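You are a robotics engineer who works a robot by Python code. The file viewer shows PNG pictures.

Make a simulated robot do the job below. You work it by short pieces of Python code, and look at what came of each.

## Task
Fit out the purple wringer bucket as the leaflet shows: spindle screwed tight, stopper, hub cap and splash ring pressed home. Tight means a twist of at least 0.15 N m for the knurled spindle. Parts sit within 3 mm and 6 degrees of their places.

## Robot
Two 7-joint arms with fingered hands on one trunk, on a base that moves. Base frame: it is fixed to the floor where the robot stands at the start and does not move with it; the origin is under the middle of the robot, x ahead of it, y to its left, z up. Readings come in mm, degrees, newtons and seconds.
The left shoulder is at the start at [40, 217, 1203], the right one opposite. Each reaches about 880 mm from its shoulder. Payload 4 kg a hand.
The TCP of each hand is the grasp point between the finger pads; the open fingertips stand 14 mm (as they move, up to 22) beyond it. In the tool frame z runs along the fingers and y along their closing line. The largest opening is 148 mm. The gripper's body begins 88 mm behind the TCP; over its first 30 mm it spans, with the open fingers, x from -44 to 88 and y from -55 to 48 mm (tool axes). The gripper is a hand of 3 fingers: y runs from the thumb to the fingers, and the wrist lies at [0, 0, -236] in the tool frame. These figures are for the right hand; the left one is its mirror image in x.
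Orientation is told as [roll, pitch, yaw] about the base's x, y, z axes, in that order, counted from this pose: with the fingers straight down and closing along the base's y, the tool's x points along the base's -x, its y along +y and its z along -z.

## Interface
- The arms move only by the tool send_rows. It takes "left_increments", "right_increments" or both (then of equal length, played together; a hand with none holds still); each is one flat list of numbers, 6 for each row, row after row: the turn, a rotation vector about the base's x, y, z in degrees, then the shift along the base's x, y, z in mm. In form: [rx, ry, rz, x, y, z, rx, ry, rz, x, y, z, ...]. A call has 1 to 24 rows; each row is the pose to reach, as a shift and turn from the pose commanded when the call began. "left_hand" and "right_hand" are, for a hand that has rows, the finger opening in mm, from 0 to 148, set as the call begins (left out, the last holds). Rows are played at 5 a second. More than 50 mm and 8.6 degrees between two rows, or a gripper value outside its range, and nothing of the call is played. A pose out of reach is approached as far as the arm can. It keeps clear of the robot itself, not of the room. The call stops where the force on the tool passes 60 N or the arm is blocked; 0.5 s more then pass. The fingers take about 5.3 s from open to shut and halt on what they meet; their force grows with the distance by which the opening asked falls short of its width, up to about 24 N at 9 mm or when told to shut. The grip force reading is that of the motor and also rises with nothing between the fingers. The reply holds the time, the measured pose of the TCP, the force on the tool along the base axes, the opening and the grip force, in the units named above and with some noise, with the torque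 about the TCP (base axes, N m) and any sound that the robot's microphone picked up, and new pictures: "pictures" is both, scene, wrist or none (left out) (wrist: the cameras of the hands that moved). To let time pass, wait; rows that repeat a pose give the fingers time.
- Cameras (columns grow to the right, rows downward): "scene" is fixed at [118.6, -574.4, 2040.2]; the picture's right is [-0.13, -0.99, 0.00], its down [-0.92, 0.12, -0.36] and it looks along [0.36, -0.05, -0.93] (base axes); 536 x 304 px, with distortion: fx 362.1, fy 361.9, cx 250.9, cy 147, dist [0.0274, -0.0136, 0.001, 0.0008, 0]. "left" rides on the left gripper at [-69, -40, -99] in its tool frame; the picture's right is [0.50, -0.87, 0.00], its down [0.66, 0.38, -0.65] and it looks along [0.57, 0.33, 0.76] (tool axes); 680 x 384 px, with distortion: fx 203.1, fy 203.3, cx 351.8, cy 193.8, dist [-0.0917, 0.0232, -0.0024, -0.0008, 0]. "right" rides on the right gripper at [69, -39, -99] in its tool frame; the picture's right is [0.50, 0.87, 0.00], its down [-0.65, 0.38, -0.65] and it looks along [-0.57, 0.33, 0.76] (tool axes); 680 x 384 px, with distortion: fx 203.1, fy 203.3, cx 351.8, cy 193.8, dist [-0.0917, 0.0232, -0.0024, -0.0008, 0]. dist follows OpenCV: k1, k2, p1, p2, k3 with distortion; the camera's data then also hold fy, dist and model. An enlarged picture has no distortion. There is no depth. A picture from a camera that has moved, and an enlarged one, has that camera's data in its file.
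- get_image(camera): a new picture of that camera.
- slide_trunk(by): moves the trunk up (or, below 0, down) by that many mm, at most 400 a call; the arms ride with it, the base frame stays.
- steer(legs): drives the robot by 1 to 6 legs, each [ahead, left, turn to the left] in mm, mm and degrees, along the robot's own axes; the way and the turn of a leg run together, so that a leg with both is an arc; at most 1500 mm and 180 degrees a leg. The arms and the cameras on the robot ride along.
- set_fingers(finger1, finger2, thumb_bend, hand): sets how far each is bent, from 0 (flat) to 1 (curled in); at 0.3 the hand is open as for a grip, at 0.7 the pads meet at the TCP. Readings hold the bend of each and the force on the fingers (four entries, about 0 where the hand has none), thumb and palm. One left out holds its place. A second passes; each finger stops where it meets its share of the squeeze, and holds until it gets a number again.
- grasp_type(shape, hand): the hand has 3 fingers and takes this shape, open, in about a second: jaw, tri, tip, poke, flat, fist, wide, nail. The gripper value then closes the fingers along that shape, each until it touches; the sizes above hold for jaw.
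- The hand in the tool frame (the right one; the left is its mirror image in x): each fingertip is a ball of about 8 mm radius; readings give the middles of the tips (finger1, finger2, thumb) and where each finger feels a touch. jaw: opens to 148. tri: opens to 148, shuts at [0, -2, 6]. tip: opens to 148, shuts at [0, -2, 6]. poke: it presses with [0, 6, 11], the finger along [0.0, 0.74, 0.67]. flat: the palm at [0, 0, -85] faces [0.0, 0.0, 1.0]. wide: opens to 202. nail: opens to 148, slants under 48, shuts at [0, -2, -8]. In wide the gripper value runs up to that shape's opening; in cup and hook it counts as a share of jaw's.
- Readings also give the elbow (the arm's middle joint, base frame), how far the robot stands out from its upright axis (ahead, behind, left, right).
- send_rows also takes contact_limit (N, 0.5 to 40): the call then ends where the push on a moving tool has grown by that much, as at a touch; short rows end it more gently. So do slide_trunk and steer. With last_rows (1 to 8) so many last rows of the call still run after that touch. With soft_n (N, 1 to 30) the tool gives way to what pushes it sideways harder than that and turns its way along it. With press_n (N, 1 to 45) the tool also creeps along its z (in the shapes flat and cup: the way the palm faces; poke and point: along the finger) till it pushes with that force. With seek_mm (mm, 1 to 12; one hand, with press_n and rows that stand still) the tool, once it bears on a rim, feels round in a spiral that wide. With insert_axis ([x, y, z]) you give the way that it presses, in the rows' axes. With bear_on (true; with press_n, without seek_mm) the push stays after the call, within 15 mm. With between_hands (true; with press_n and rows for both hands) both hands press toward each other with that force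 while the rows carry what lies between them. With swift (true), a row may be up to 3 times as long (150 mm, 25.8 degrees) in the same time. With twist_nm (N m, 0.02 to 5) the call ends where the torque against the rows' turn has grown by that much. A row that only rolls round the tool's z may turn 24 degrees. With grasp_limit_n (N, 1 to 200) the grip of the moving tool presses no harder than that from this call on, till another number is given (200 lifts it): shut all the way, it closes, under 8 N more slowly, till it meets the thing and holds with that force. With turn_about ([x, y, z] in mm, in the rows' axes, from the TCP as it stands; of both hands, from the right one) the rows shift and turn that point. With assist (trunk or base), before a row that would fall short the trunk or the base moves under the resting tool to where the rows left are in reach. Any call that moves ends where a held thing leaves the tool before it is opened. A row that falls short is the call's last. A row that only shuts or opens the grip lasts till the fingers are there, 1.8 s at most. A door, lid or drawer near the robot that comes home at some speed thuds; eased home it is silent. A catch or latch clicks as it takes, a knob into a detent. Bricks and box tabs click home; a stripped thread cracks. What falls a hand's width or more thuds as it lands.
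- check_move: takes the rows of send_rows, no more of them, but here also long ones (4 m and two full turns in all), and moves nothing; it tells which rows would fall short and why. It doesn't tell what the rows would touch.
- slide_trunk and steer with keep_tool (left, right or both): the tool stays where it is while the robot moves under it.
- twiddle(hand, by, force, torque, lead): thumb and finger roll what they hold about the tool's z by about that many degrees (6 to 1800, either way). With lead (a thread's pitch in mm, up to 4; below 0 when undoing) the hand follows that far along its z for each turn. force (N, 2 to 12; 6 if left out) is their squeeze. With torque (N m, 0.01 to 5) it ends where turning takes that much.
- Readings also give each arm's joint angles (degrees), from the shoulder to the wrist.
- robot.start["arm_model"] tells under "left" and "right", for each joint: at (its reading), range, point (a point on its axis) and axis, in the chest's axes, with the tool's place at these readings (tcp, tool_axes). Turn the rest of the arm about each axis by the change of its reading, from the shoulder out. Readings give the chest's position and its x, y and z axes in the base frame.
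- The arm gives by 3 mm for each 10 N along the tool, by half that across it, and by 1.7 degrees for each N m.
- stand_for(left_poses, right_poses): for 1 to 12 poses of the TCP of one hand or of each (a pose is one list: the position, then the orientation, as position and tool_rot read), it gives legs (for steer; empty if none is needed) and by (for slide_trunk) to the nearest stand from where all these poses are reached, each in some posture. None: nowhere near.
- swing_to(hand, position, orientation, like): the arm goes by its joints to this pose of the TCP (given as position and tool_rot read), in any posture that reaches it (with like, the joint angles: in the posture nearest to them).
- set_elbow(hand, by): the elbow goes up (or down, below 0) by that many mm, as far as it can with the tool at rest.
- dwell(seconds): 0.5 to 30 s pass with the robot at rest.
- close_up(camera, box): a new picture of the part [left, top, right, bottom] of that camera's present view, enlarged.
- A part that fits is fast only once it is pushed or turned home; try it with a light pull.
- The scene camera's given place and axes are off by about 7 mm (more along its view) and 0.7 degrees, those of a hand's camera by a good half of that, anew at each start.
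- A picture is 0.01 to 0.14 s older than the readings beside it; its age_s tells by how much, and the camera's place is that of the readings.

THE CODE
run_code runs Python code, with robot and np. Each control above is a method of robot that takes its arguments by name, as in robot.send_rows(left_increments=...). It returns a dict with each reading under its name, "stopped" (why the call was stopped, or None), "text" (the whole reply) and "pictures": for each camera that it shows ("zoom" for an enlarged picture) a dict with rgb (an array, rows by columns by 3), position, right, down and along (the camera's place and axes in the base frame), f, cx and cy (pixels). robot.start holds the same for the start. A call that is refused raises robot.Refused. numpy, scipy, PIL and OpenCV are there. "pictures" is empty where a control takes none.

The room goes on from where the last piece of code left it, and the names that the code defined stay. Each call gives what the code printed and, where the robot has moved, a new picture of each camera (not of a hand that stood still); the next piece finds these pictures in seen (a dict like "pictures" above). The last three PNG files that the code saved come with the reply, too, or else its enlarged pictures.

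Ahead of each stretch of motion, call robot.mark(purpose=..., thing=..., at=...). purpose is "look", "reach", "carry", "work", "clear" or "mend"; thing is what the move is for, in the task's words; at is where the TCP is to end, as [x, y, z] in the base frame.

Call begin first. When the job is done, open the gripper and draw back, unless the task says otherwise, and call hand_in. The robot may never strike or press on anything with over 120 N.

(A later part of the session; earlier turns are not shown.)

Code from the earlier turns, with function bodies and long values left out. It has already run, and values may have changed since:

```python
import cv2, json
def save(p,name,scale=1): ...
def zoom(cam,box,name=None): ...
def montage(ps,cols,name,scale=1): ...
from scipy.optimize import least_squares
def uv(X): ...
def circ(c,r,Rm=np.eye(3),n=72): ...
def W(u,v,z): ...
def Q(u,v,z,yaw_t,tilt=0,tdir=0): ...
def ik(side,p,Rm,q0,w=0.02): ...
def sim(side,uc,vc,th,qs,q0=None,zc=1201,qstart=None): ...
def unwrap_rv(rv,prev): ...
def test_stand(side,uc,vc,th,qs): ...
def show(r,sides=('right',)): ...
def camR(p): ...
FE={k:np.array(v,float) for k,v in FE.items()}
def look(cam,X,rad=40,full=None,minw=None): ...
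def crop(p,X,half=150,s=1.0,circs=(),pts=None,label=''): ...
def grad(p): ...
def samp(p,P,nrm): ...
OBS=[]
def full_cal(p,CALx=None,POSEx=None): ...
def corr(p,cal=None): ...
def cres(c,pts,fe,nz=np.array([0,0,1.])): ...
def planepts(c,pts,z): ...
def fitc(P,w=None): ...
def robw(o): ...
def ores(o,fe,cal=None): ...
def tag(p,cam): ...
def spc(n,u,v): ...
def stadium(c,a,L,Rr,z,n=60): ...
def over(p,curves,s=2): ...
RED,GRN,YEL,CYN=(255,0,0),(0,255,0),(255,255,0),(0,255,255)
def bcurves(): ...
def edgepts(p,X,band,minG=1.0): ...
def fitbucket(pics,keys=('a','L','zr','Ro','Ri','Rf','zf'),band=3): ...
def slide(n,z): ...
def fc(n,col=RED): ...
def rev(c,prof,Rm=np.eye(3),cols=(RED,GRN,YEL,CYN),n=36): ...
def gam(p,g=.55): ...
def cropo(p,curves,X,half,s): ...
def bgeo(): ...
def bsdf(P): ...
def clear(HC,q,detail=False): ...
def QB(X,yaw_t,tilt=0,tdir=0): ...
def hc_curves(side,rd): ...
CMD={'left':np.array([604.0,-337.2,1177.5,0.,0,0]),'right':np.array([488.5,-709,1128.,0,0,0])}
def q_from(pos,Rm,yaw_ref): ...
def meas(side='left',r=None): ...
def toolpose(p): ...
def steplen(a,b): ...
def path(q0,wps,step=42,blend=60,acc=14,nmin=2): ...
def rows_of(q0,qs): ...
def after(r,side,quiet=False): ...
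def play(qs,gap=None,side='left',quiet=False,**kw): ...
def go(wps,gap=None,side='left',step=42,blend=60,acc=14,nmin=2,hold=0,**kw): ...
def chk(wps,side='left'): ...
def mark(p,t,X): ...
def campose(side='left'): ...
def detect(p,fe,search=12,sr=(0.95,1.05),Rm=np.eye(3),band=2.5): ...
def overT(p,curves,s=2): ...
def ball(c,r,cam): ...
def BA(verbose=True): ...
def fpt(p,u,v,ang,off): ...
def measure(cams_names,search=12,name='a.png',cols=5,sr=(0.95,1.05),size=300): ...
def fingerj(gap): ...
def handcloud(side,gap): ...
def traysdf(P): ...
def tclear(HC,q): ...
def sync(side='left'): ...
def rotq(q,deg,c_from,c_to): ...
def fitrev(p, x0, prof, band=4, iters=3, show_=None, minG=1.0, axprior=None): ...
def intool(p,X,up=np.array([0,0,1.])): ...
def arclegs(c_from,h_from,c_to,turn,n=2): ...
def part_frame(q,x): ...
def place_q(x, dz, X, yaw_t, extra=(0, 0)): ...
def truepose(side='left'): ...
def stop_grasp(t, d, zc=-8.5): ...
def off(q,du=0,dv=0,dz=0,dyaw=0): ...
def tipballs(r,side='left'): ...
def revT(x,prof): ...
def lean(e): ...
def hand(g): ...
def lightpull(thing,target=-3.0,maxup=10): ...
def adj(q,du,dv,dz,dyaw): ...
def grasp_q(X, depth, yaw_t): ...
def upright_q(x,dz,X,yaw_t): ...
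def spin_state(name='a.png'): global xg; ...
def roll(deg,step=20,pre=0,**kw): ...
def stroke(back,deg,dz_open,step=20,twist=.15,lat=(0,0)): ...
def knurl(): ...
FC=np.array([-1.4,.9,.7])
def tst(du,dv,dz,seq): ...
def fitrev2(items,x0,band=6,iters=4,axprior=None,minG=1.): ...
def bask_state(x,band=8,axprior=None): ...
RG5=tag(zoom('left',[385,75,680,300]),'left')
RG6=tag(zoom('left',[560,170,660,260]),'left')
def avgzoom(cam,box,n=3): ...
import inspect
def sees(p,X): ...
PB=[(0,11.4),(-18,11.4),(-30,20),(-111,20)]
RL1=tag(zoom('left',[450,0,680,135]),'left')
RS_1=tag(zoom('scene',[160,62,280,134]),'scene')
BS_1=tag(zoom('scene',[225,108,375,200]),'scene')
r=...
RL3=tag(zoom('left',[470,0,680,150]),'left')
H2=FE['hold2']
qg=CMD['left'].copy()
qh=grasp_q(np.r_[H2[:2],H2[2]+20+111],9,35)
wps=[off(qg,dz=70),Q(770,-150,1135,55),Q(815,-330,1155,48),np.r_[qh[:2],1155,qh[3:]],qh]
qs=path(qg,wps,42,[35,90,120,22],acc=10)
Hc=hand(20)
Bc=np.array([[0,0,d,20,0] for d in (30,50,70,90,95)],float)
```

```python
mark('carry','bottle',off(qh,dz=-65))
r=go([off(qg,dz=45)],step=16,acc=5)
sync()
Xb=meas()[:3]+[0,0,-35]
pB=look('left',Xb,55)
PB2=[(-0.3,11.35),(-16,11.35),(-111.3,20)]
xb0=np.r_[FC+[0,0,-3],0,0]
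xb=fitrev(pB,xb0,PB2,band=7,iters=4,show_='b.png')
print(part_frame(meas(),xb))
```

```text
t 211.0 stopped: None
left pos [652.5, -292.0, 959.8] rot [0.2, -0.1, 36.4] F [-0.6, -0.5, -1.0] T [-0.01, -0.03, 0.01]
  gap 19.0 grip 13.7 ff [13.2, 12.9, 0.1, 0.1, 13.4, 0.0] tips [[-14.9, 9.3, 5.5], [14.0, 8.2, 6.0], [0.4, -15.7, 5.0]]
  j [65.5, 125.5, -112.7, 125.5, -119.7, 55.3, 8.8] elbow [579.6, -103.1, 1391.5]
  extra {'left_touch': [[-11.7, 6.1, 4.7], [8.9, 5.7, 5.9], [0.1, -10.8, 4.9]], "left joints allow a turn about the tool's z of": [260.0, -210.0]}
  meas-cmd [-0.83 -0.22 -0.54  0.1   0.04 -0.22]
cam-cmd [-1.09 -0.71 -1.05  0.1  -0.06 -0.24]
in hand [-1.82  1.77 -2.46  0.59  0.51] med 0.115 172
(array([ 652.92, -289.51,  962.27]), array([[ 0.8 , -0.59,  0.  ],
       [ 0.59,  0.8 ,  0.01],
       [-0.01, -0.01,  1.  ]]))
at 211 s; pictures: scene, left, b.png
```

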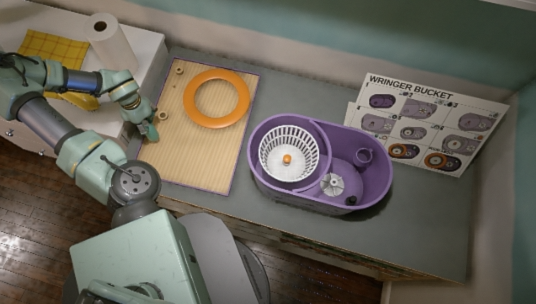

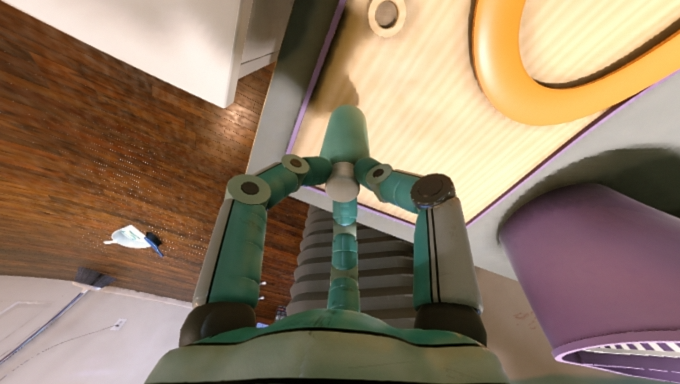

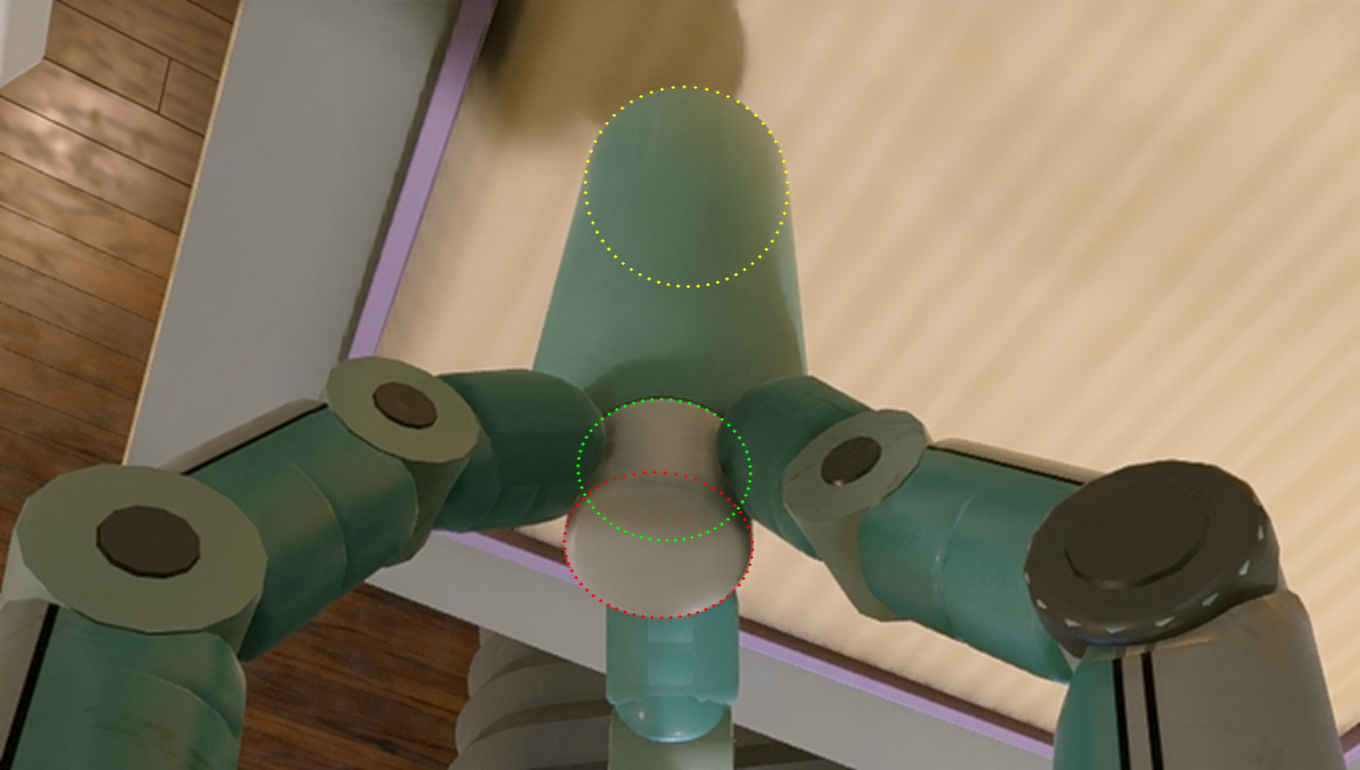

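```python
qh=place_q(xb,-111.3,H2[:3]+[0,0,18],35)
wps=[off(CMD['left'],dz=35),Q(770,-150,1135,55),Q(815,-330,1157,48),np.r_[qh[:2],1157,qh[3:]],qh]
r=go(wps,step=42,blend=[20,90,120,22],acc=10)
sync()
o,Rm=part_frame(meas(),xb)
pB=look('left',o-[0,0,45],55)
xb=fitrev(pB,xb,PB2,band=7,iters=4)
pH=look('left',H2,42)
o,Rm=part_frame(campose(),xb)
save(np.vstack([over(gam(pB,.7),rev(o,PB2,Rm)),over(gam(pH,.7),rev(H2,[(0,20.7),(0,25.5)],n=60)+rev(o,PB2[2:],Rm,cols=(YEL,),n=60))]),'b.png')
```

```text
t 217.0 stopped: None
left pos [452.9, -967.9, 1101.4] rot [0.7, -0.5, 11.3] F [0.1, 1.1, -0.3] T [0.01, 0.0, 0.02]
  gap 19.8 grip 13.8 ff [13.7, 12.5, 0.1, 0.0, 14.1, 0.0] tips [[-15.4, 7.9, 5.4], [13.5, 8.0, 5.1], [0.4, -15.7, 5.0]]
  j [88.0, 15.5, -79.8, 46.2, -138.4, 118.4, -14.4] elbow [489.3, -687.7, 1318.0]
  extra {'left_touch': [[-11.1, 5.9, 4.9], [8.4, 6.2, 5.1], [0.7, -10.5, 4.9]], "left joints allow a turn about the tool's z of": [160.0, -190.0]}
  meas-cmd [ 1.21 -0.71  0.8   0.    0.03 -0.11]
cam-cmd [0.6  0.03 1.25 0.05 0.05 0.05]
in hand [-1.74  1.49 -2.47 -0.25  0.85] med 0.137 166
cam-cmd [-0.3   0.37  0.23  0.02  0.01  0.08]
at 217 s; pictures: scene, left, b.png
```

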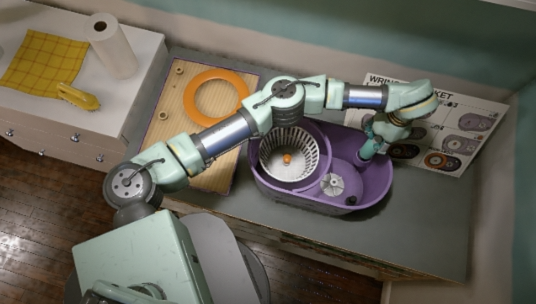

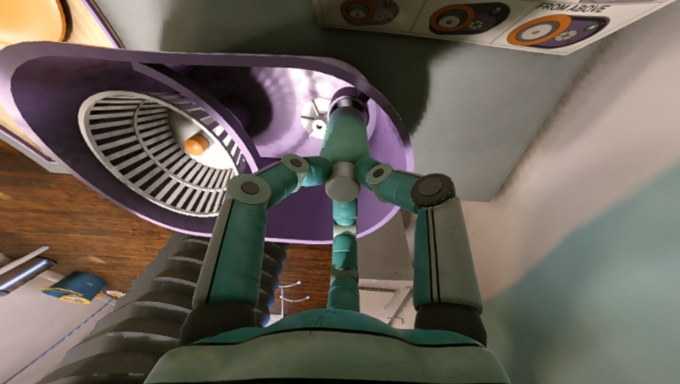

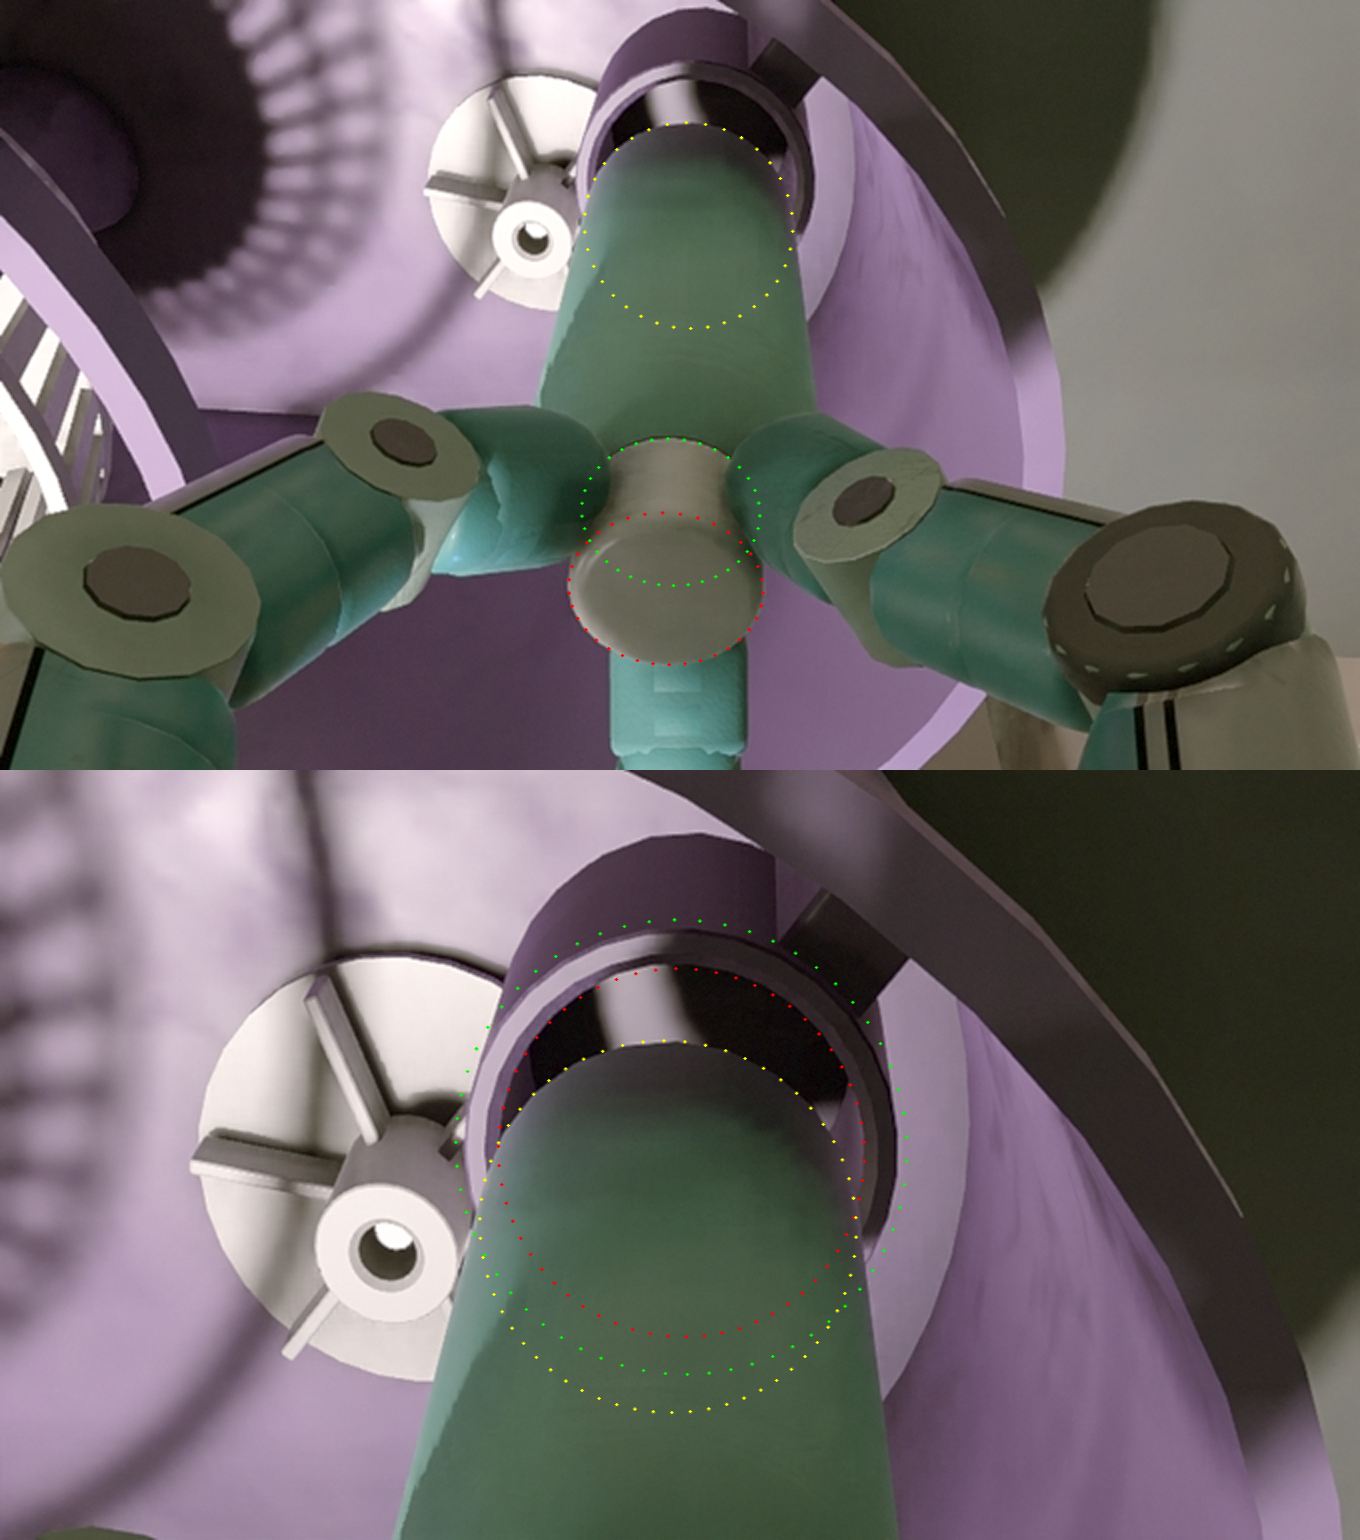

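```python
LF1=zoom('left',[300,0,660,70])
measure([('left',['hold2'])],search=3,name='a.png',size=400);BA(['hold2'])
CMD['left']=truepose();H2=FE['hold2']
wps=[place_q(xb,-111.3,H2[:3]+[0,0,h],35) for h in (7,-52)]
r=go(wps,step=4.5,acc=3,blend=4,contact_limit=3)
o,Rm=part_frame(truepose(),xb);print('bottom',o+Rm[:,2]*-111.3-H2[:3])
pB=look('left',o-[0,0,45],55)
xb2=fitrev(pB,xb,PB2[:2],band=7,iters=4,axprior=xb[3:])
save(over(gam(pB,.7),rev(o,PB2,Rm)),'b.png')
```

```text
hold2 [ 453.18 -965.04  973.94   20.74] sd [0.38 0.41 0.57] uv [ 802.85 -701.49]
left [ 4.34 -0.76 -7.2  -0.06 -0.23  0.18] [0.1  0.1  0.1  0.06 0.05 0.06]
pose rms [0.47 0.57 0.49 0.02 0.02 0.03] now [ 0.52 -0.14  0.4   0.    0.02  0.01] bad [(136, array([-0. ,  0. ,  0.7]))]
true-cmd [-0.63 -0.12 -0.18  0.03  0.02  0.1 ]
t 220.7 stopped: stopped in row 16 (left hand): the force on the tool changed by as much as was asked; the commanded pose now lies on the row's line, as far along as the tool got
left pos [452.5, -965.2, 1041.8] rot [0.0, -0.8, 11.4] F [-0.1, 0.9, 0.1] T [-0.07, 0.01, -0.02]
  gap 19.5 grip 14.3 ff [13.1, 12.1, 0.0, 0.0, 14.4, 0.0] tips [[-14.9, 9.1, 5.8], [13.5, 8.0, 5.1], [0.4, -15.7, 5.0]]
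  j [81.7, 15.9, -77.0, 47.8, -141.2, 113.2, -10.9] elbow [491.7, -682.6, 1274.7]
  extra {'left_touch': [[-10.6, 5.9, 5.1], [9.9, 6.7, 4.6], [0.2, -11.5, 5.0]], "left joints allow a turn about the tool's z of": [170.0, -190.0], 'stopped in row 16 (left hand)': "the force on the tool changed by as much as was asked; the commanded pose now lies on the row's line, as far along as the tool got"}
  meas-cmd [0. 0. 0. 0. 0. 0.]
true-cmd [ 0.15  0.4   0.62 -0.07 -0.03 -0.03]
bottom [  0.72   2.54 -40.32]
in hand [-1.71  1.35 -2.58 -0.81  1.32] med 0.081 144
at 221 s; pictures: scene, left, a.png, b.png
```

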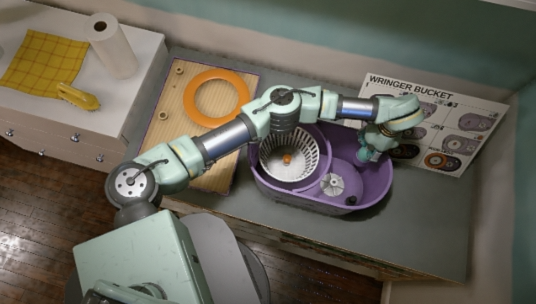

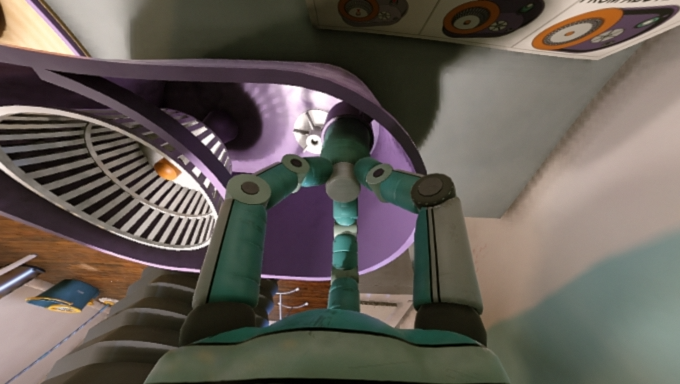

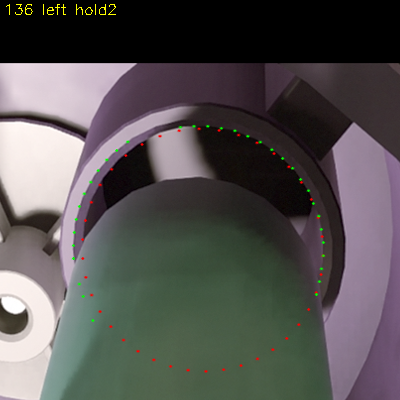

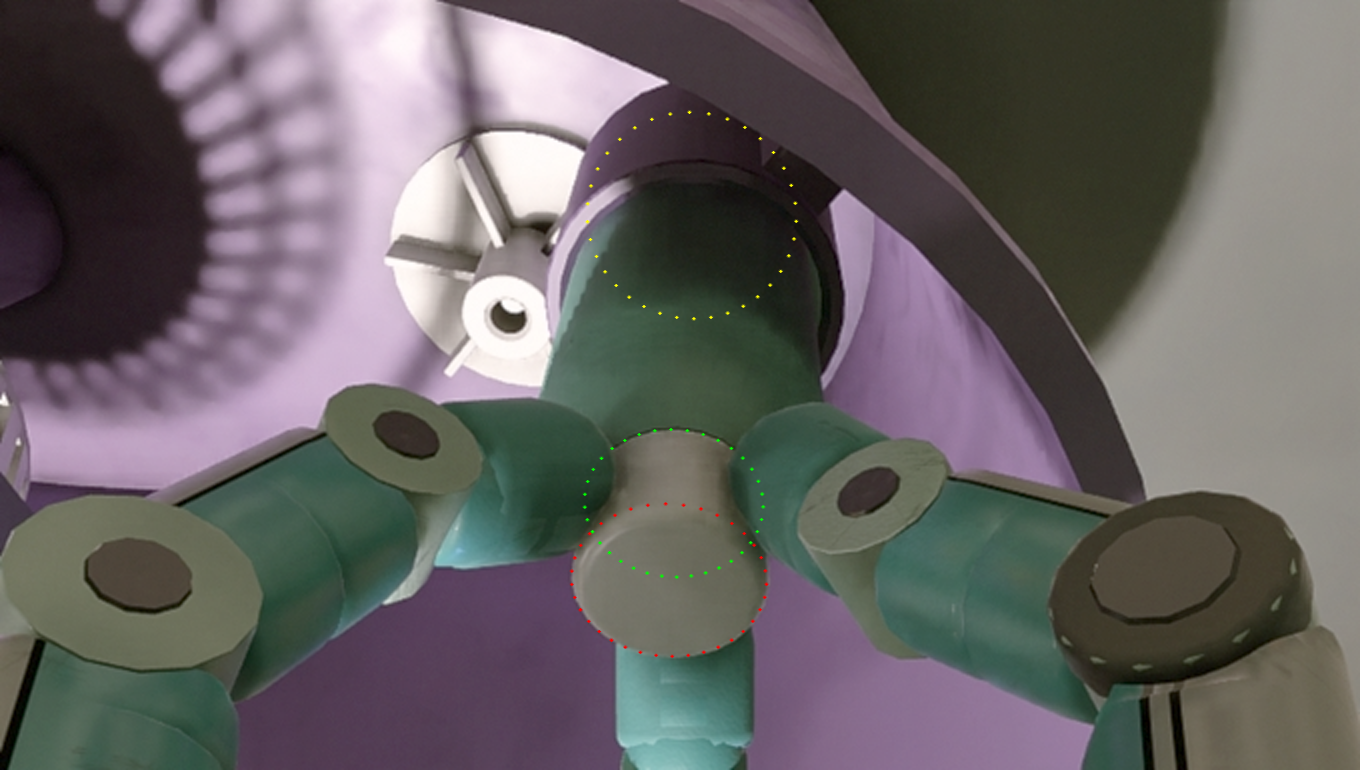

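```python
OBS[136]['ok']=False
p=OBS[133]['p']
save(over(gam(p,.8),rev(FE['hold2'],[(-1,20.8),(-36,20.8),(-41,20.8),(-46,20.8)],n=72),3),'b.png')
save(gam(LF1,.7),'lf.png',2)
```

```text
at 221 s; pictures: b.png, lf.png
```

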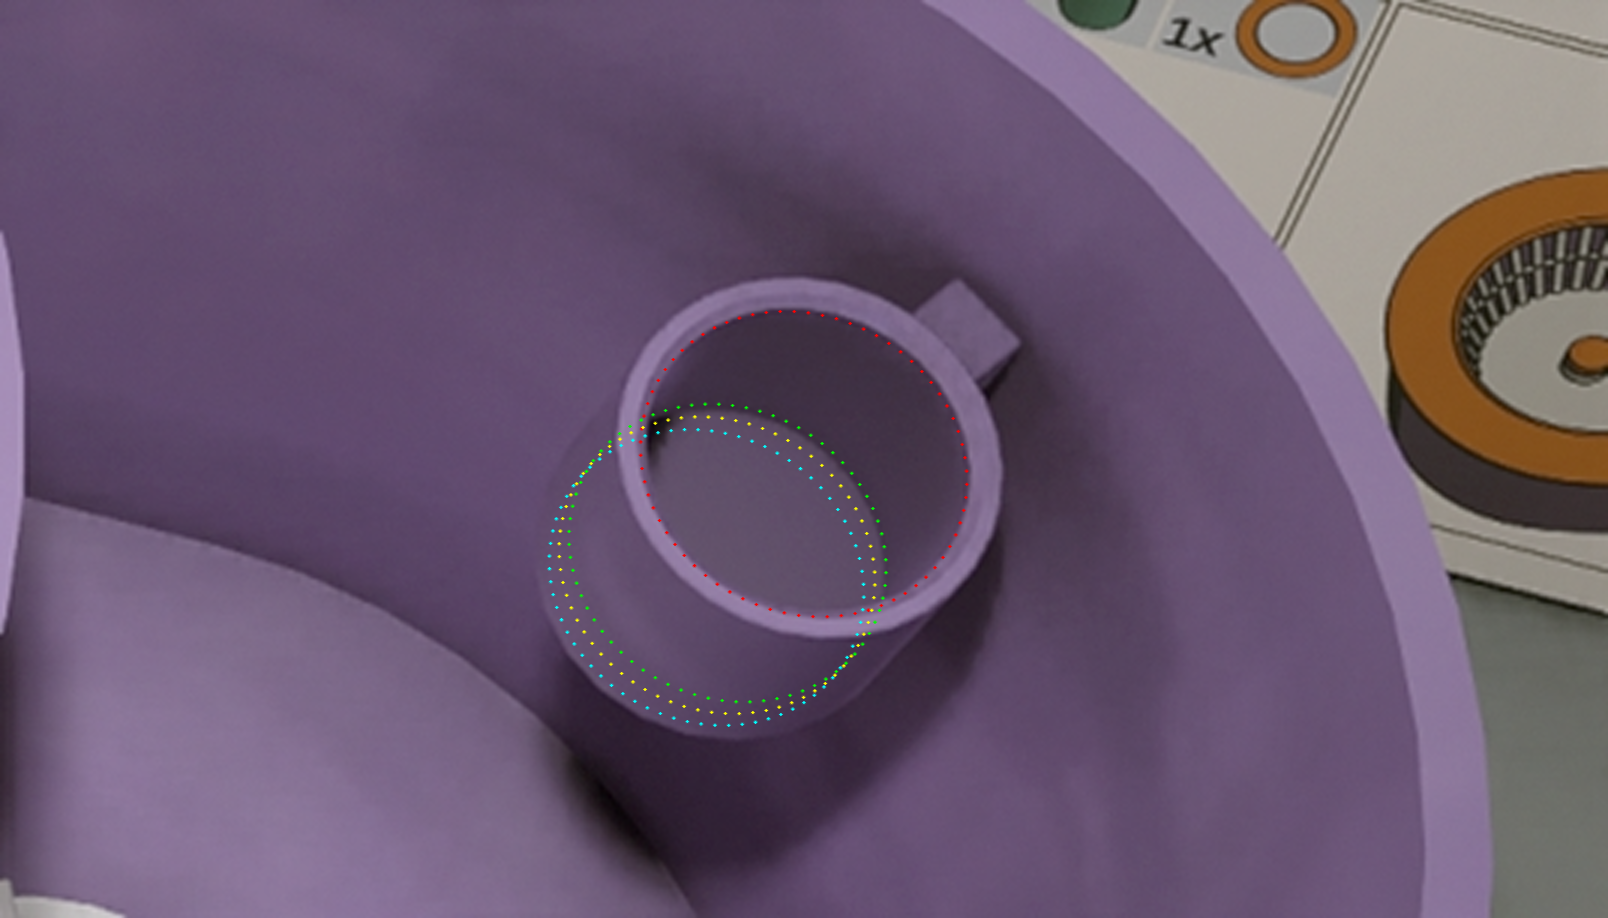

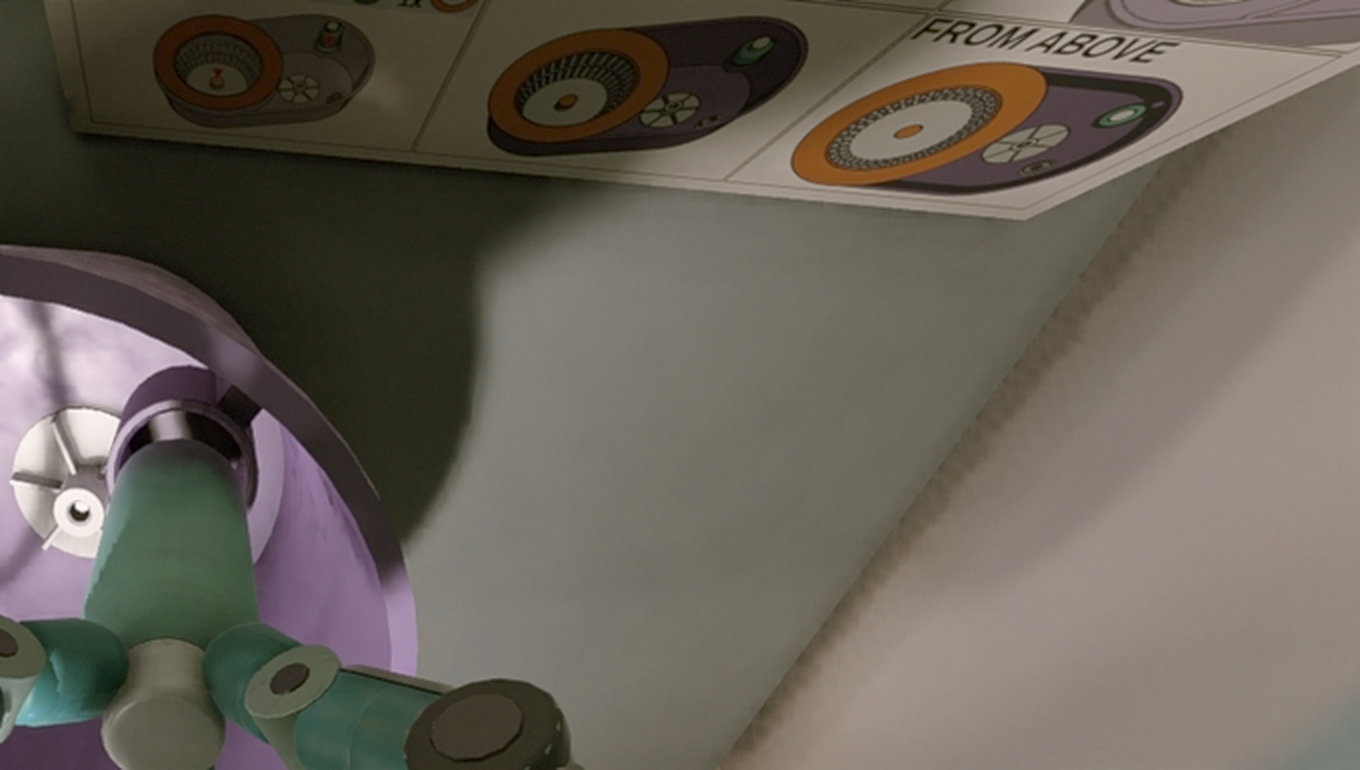

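```python
RC=np.r_[W(947,-155,806)]
def ringcurves(x,n=120):
    c=np.r_[x[:2],0];return [(np.r_[x[:2],x[2],x[3]]),(np.r_[x[:2],x[2]-x[4],x[3]]),(np.r_[x[:2],x[5],x[6]]),(np.r_[x[:2],x[5]-x[7],x[6]])]
xr=np.r_[RC[:2],823,128,4,823,85,4]
def ringover(p,x,s=2): return over(gam(p,.8),[(circ(f[:3],f[3],np.eye(3),180),col) for f,col in zip(ringcurves(x),(RED,GRN,(0,0,255),CYN))],s)
save(np.vstack([ringover(RL3,xr),ringover(RL1,xr)]),'r1.png');save(ringover(RS_1,xr),'r2.png')
RGS=[globals()['RG%d'%i] for i in range(1,7)]
montage([ringover(p,xr,1) for p in RGS],2,'r3.png');print([np.round(p['position']) for p in RGS])
```

```text
[array([ 902., -316., 1026.]), array([ 949., -354.,  988.]), array([ 948., -359.,  970.]), array([ 886., -318.,  976.]), array([ 886., -320.,  924.]), array([ 886., -320.,  924.])]
at 221 s; pictures: r1.png, r2.png, r3.png
```

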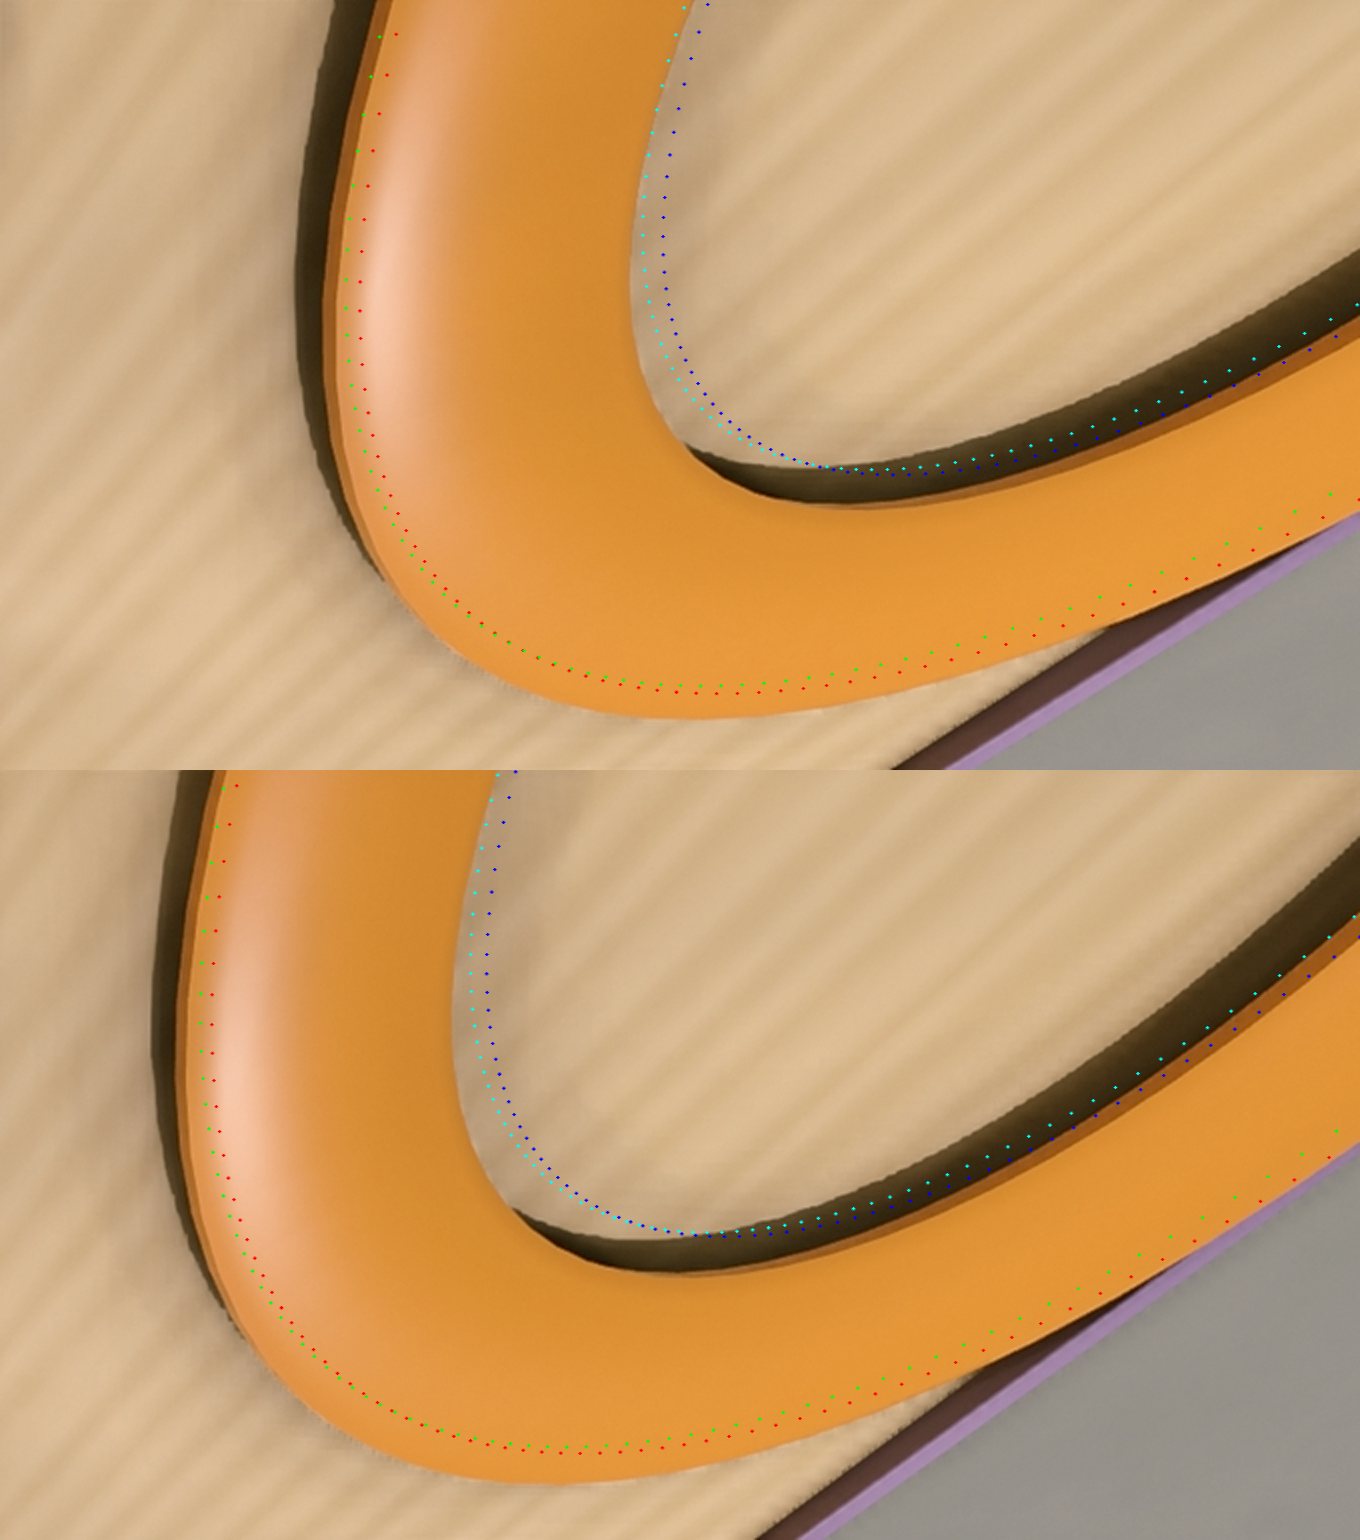

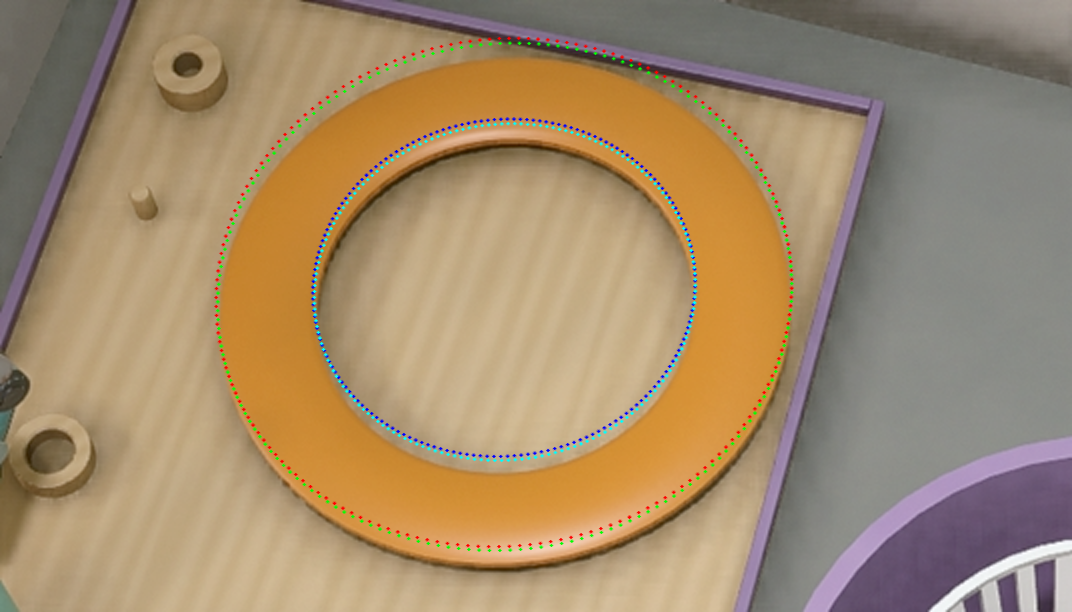

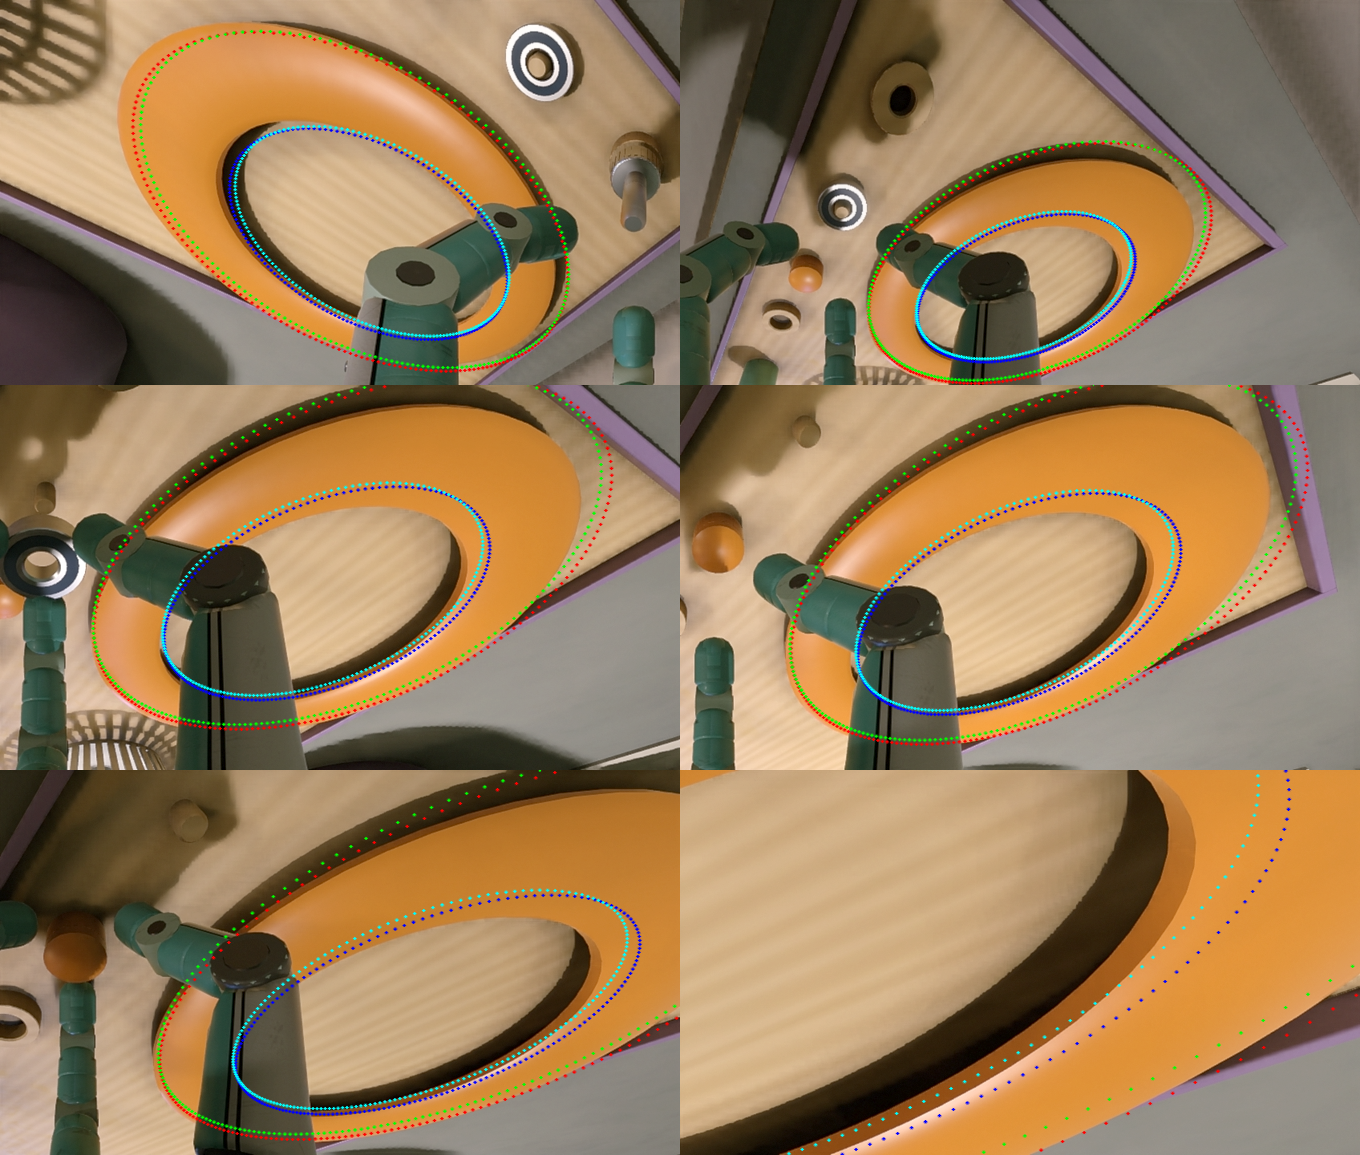

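```python
RP=[RL1,RL3,RS_1]+RGS
def omask(p):
    h=cv2.cvtColor(cv2.GaussianBlur(p['rgb'],(0,0),.8),cv2.COLOR_RGB2HSV).astype(float);r_,g_,b_=[p['rgb'][...,i].astype(float) for i in range(3)]
    return ((h[...,1]>175)&(h[...,0]<19)&(h[...,0]>5)&(h[...,2]>80)).astype(np.uint8)
def cont(p):
    m=omask(p);cs,_=cv2.findContours(m,cv2.RETR_LIST,cv2.CHAIN_APPROX_NONE);P=np.vstack([c[:,0] for c in cs if len(c)>150]).astype(float)
    H,Wd=m.shape;P=P[(P[:,0]>2)&(P[:,0]<Wd-3)&(P[:,1]>2)&(P[:,1]<H-3)];return P[::5]
CT=[(corr(p),cont(p)) for p in RP]
def res0(x):
    out=[]
    for c,P in CT:
        R_=np.array([cres(c,P,f) for f in ringcurves(x)]);o_=np.minimum(R_[0],R_[1]);i_=np.maximum(R_[2],R_[3]);out.append(np.where(abs(o_)<abs(i_),o_,i_))
    return np.concatenate(out+[(x[[4,7]]-4)*2])
xr=np.r_[W(938,-157,0)[:2],820,127,4,820,84,4]
for fs in (3,1,.5): xr=least_squares(res0,xr,loss='cauchy',f_scale=fs).x
print(xr,uv(xr))
for band in (3,2,2):
    E=[[edgepts(p,circ(f[:3],f[3],np.eye(3),240),band,1.0) for f in ringcurves(xr)] for p in RP]
    def visible(c,e,k):
        if len(e)==0 or k in(0,2): return e
        d=c['along']+np.outer((e[:,0]-c['cx'])/c['f'],c['right'])+np.outer((e[:,1]-c['cy'])/c['f'],c['down']);t=(xr[2]-c['position'][2])/d[:,2];X=c['position']+d*t[:,None]
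        n=X[:,:2]-xr[:2];n/=np.linalg.norm(n,axis=1)[:,None];s=(n*d[:,:2]).sum(1)/abs(d[:,2])
        return e[s<-.35] if k==1 else e[s>.35]
    E=[[visible(corr(p),e,k) for k,e in enumerate(Ep)] for p,Ep in zip(RP,E)];CC=[corr(p) for p in RP]
    def res1(x): return np.concatenate([cres(c,e,f) for c,Ep in zip(CC,E) for e,f in zip(Ep,ringcurves(x)) if len(e)])
    s=least_squares(res1,xr,loss='cauchy',f_scale=.5);xr=s.x;print(xr,np.median(abs(s.fun)))
save(np.vstack([ringover(RL3,xr),ringover(RG5,xr)]),'r1.png');save(ringover(RS_1,xr),'r2.png')
save(np.vstack([cv2.resize(gam(p,.35)['rgb'],None,fx=2,fy=2,interpolation=cv2.INTER_CUBIC) for p in (RG6,RL3)]),'r3.png')
```

```text
[ 795.92 -521.91  821.48  126.19    3.92  820.89   83.83    2.96] [ 938.58 -157.98]
[ 795.98 -521.81  821.39  126.74    3.53  821.49   83.68    3.94] 0.4372468665185849
[ 795.99 -521.75  821.4   126.79    3.66  821.54   83.69    4.05] 0.3625271511936461
[ 795.98 -521.77  821.38  126.81    3.65  821.53   83.69    4.1 ] 0.3579226194707559
at 221 s; pictures: r1.png, r2.png, r3.png
```

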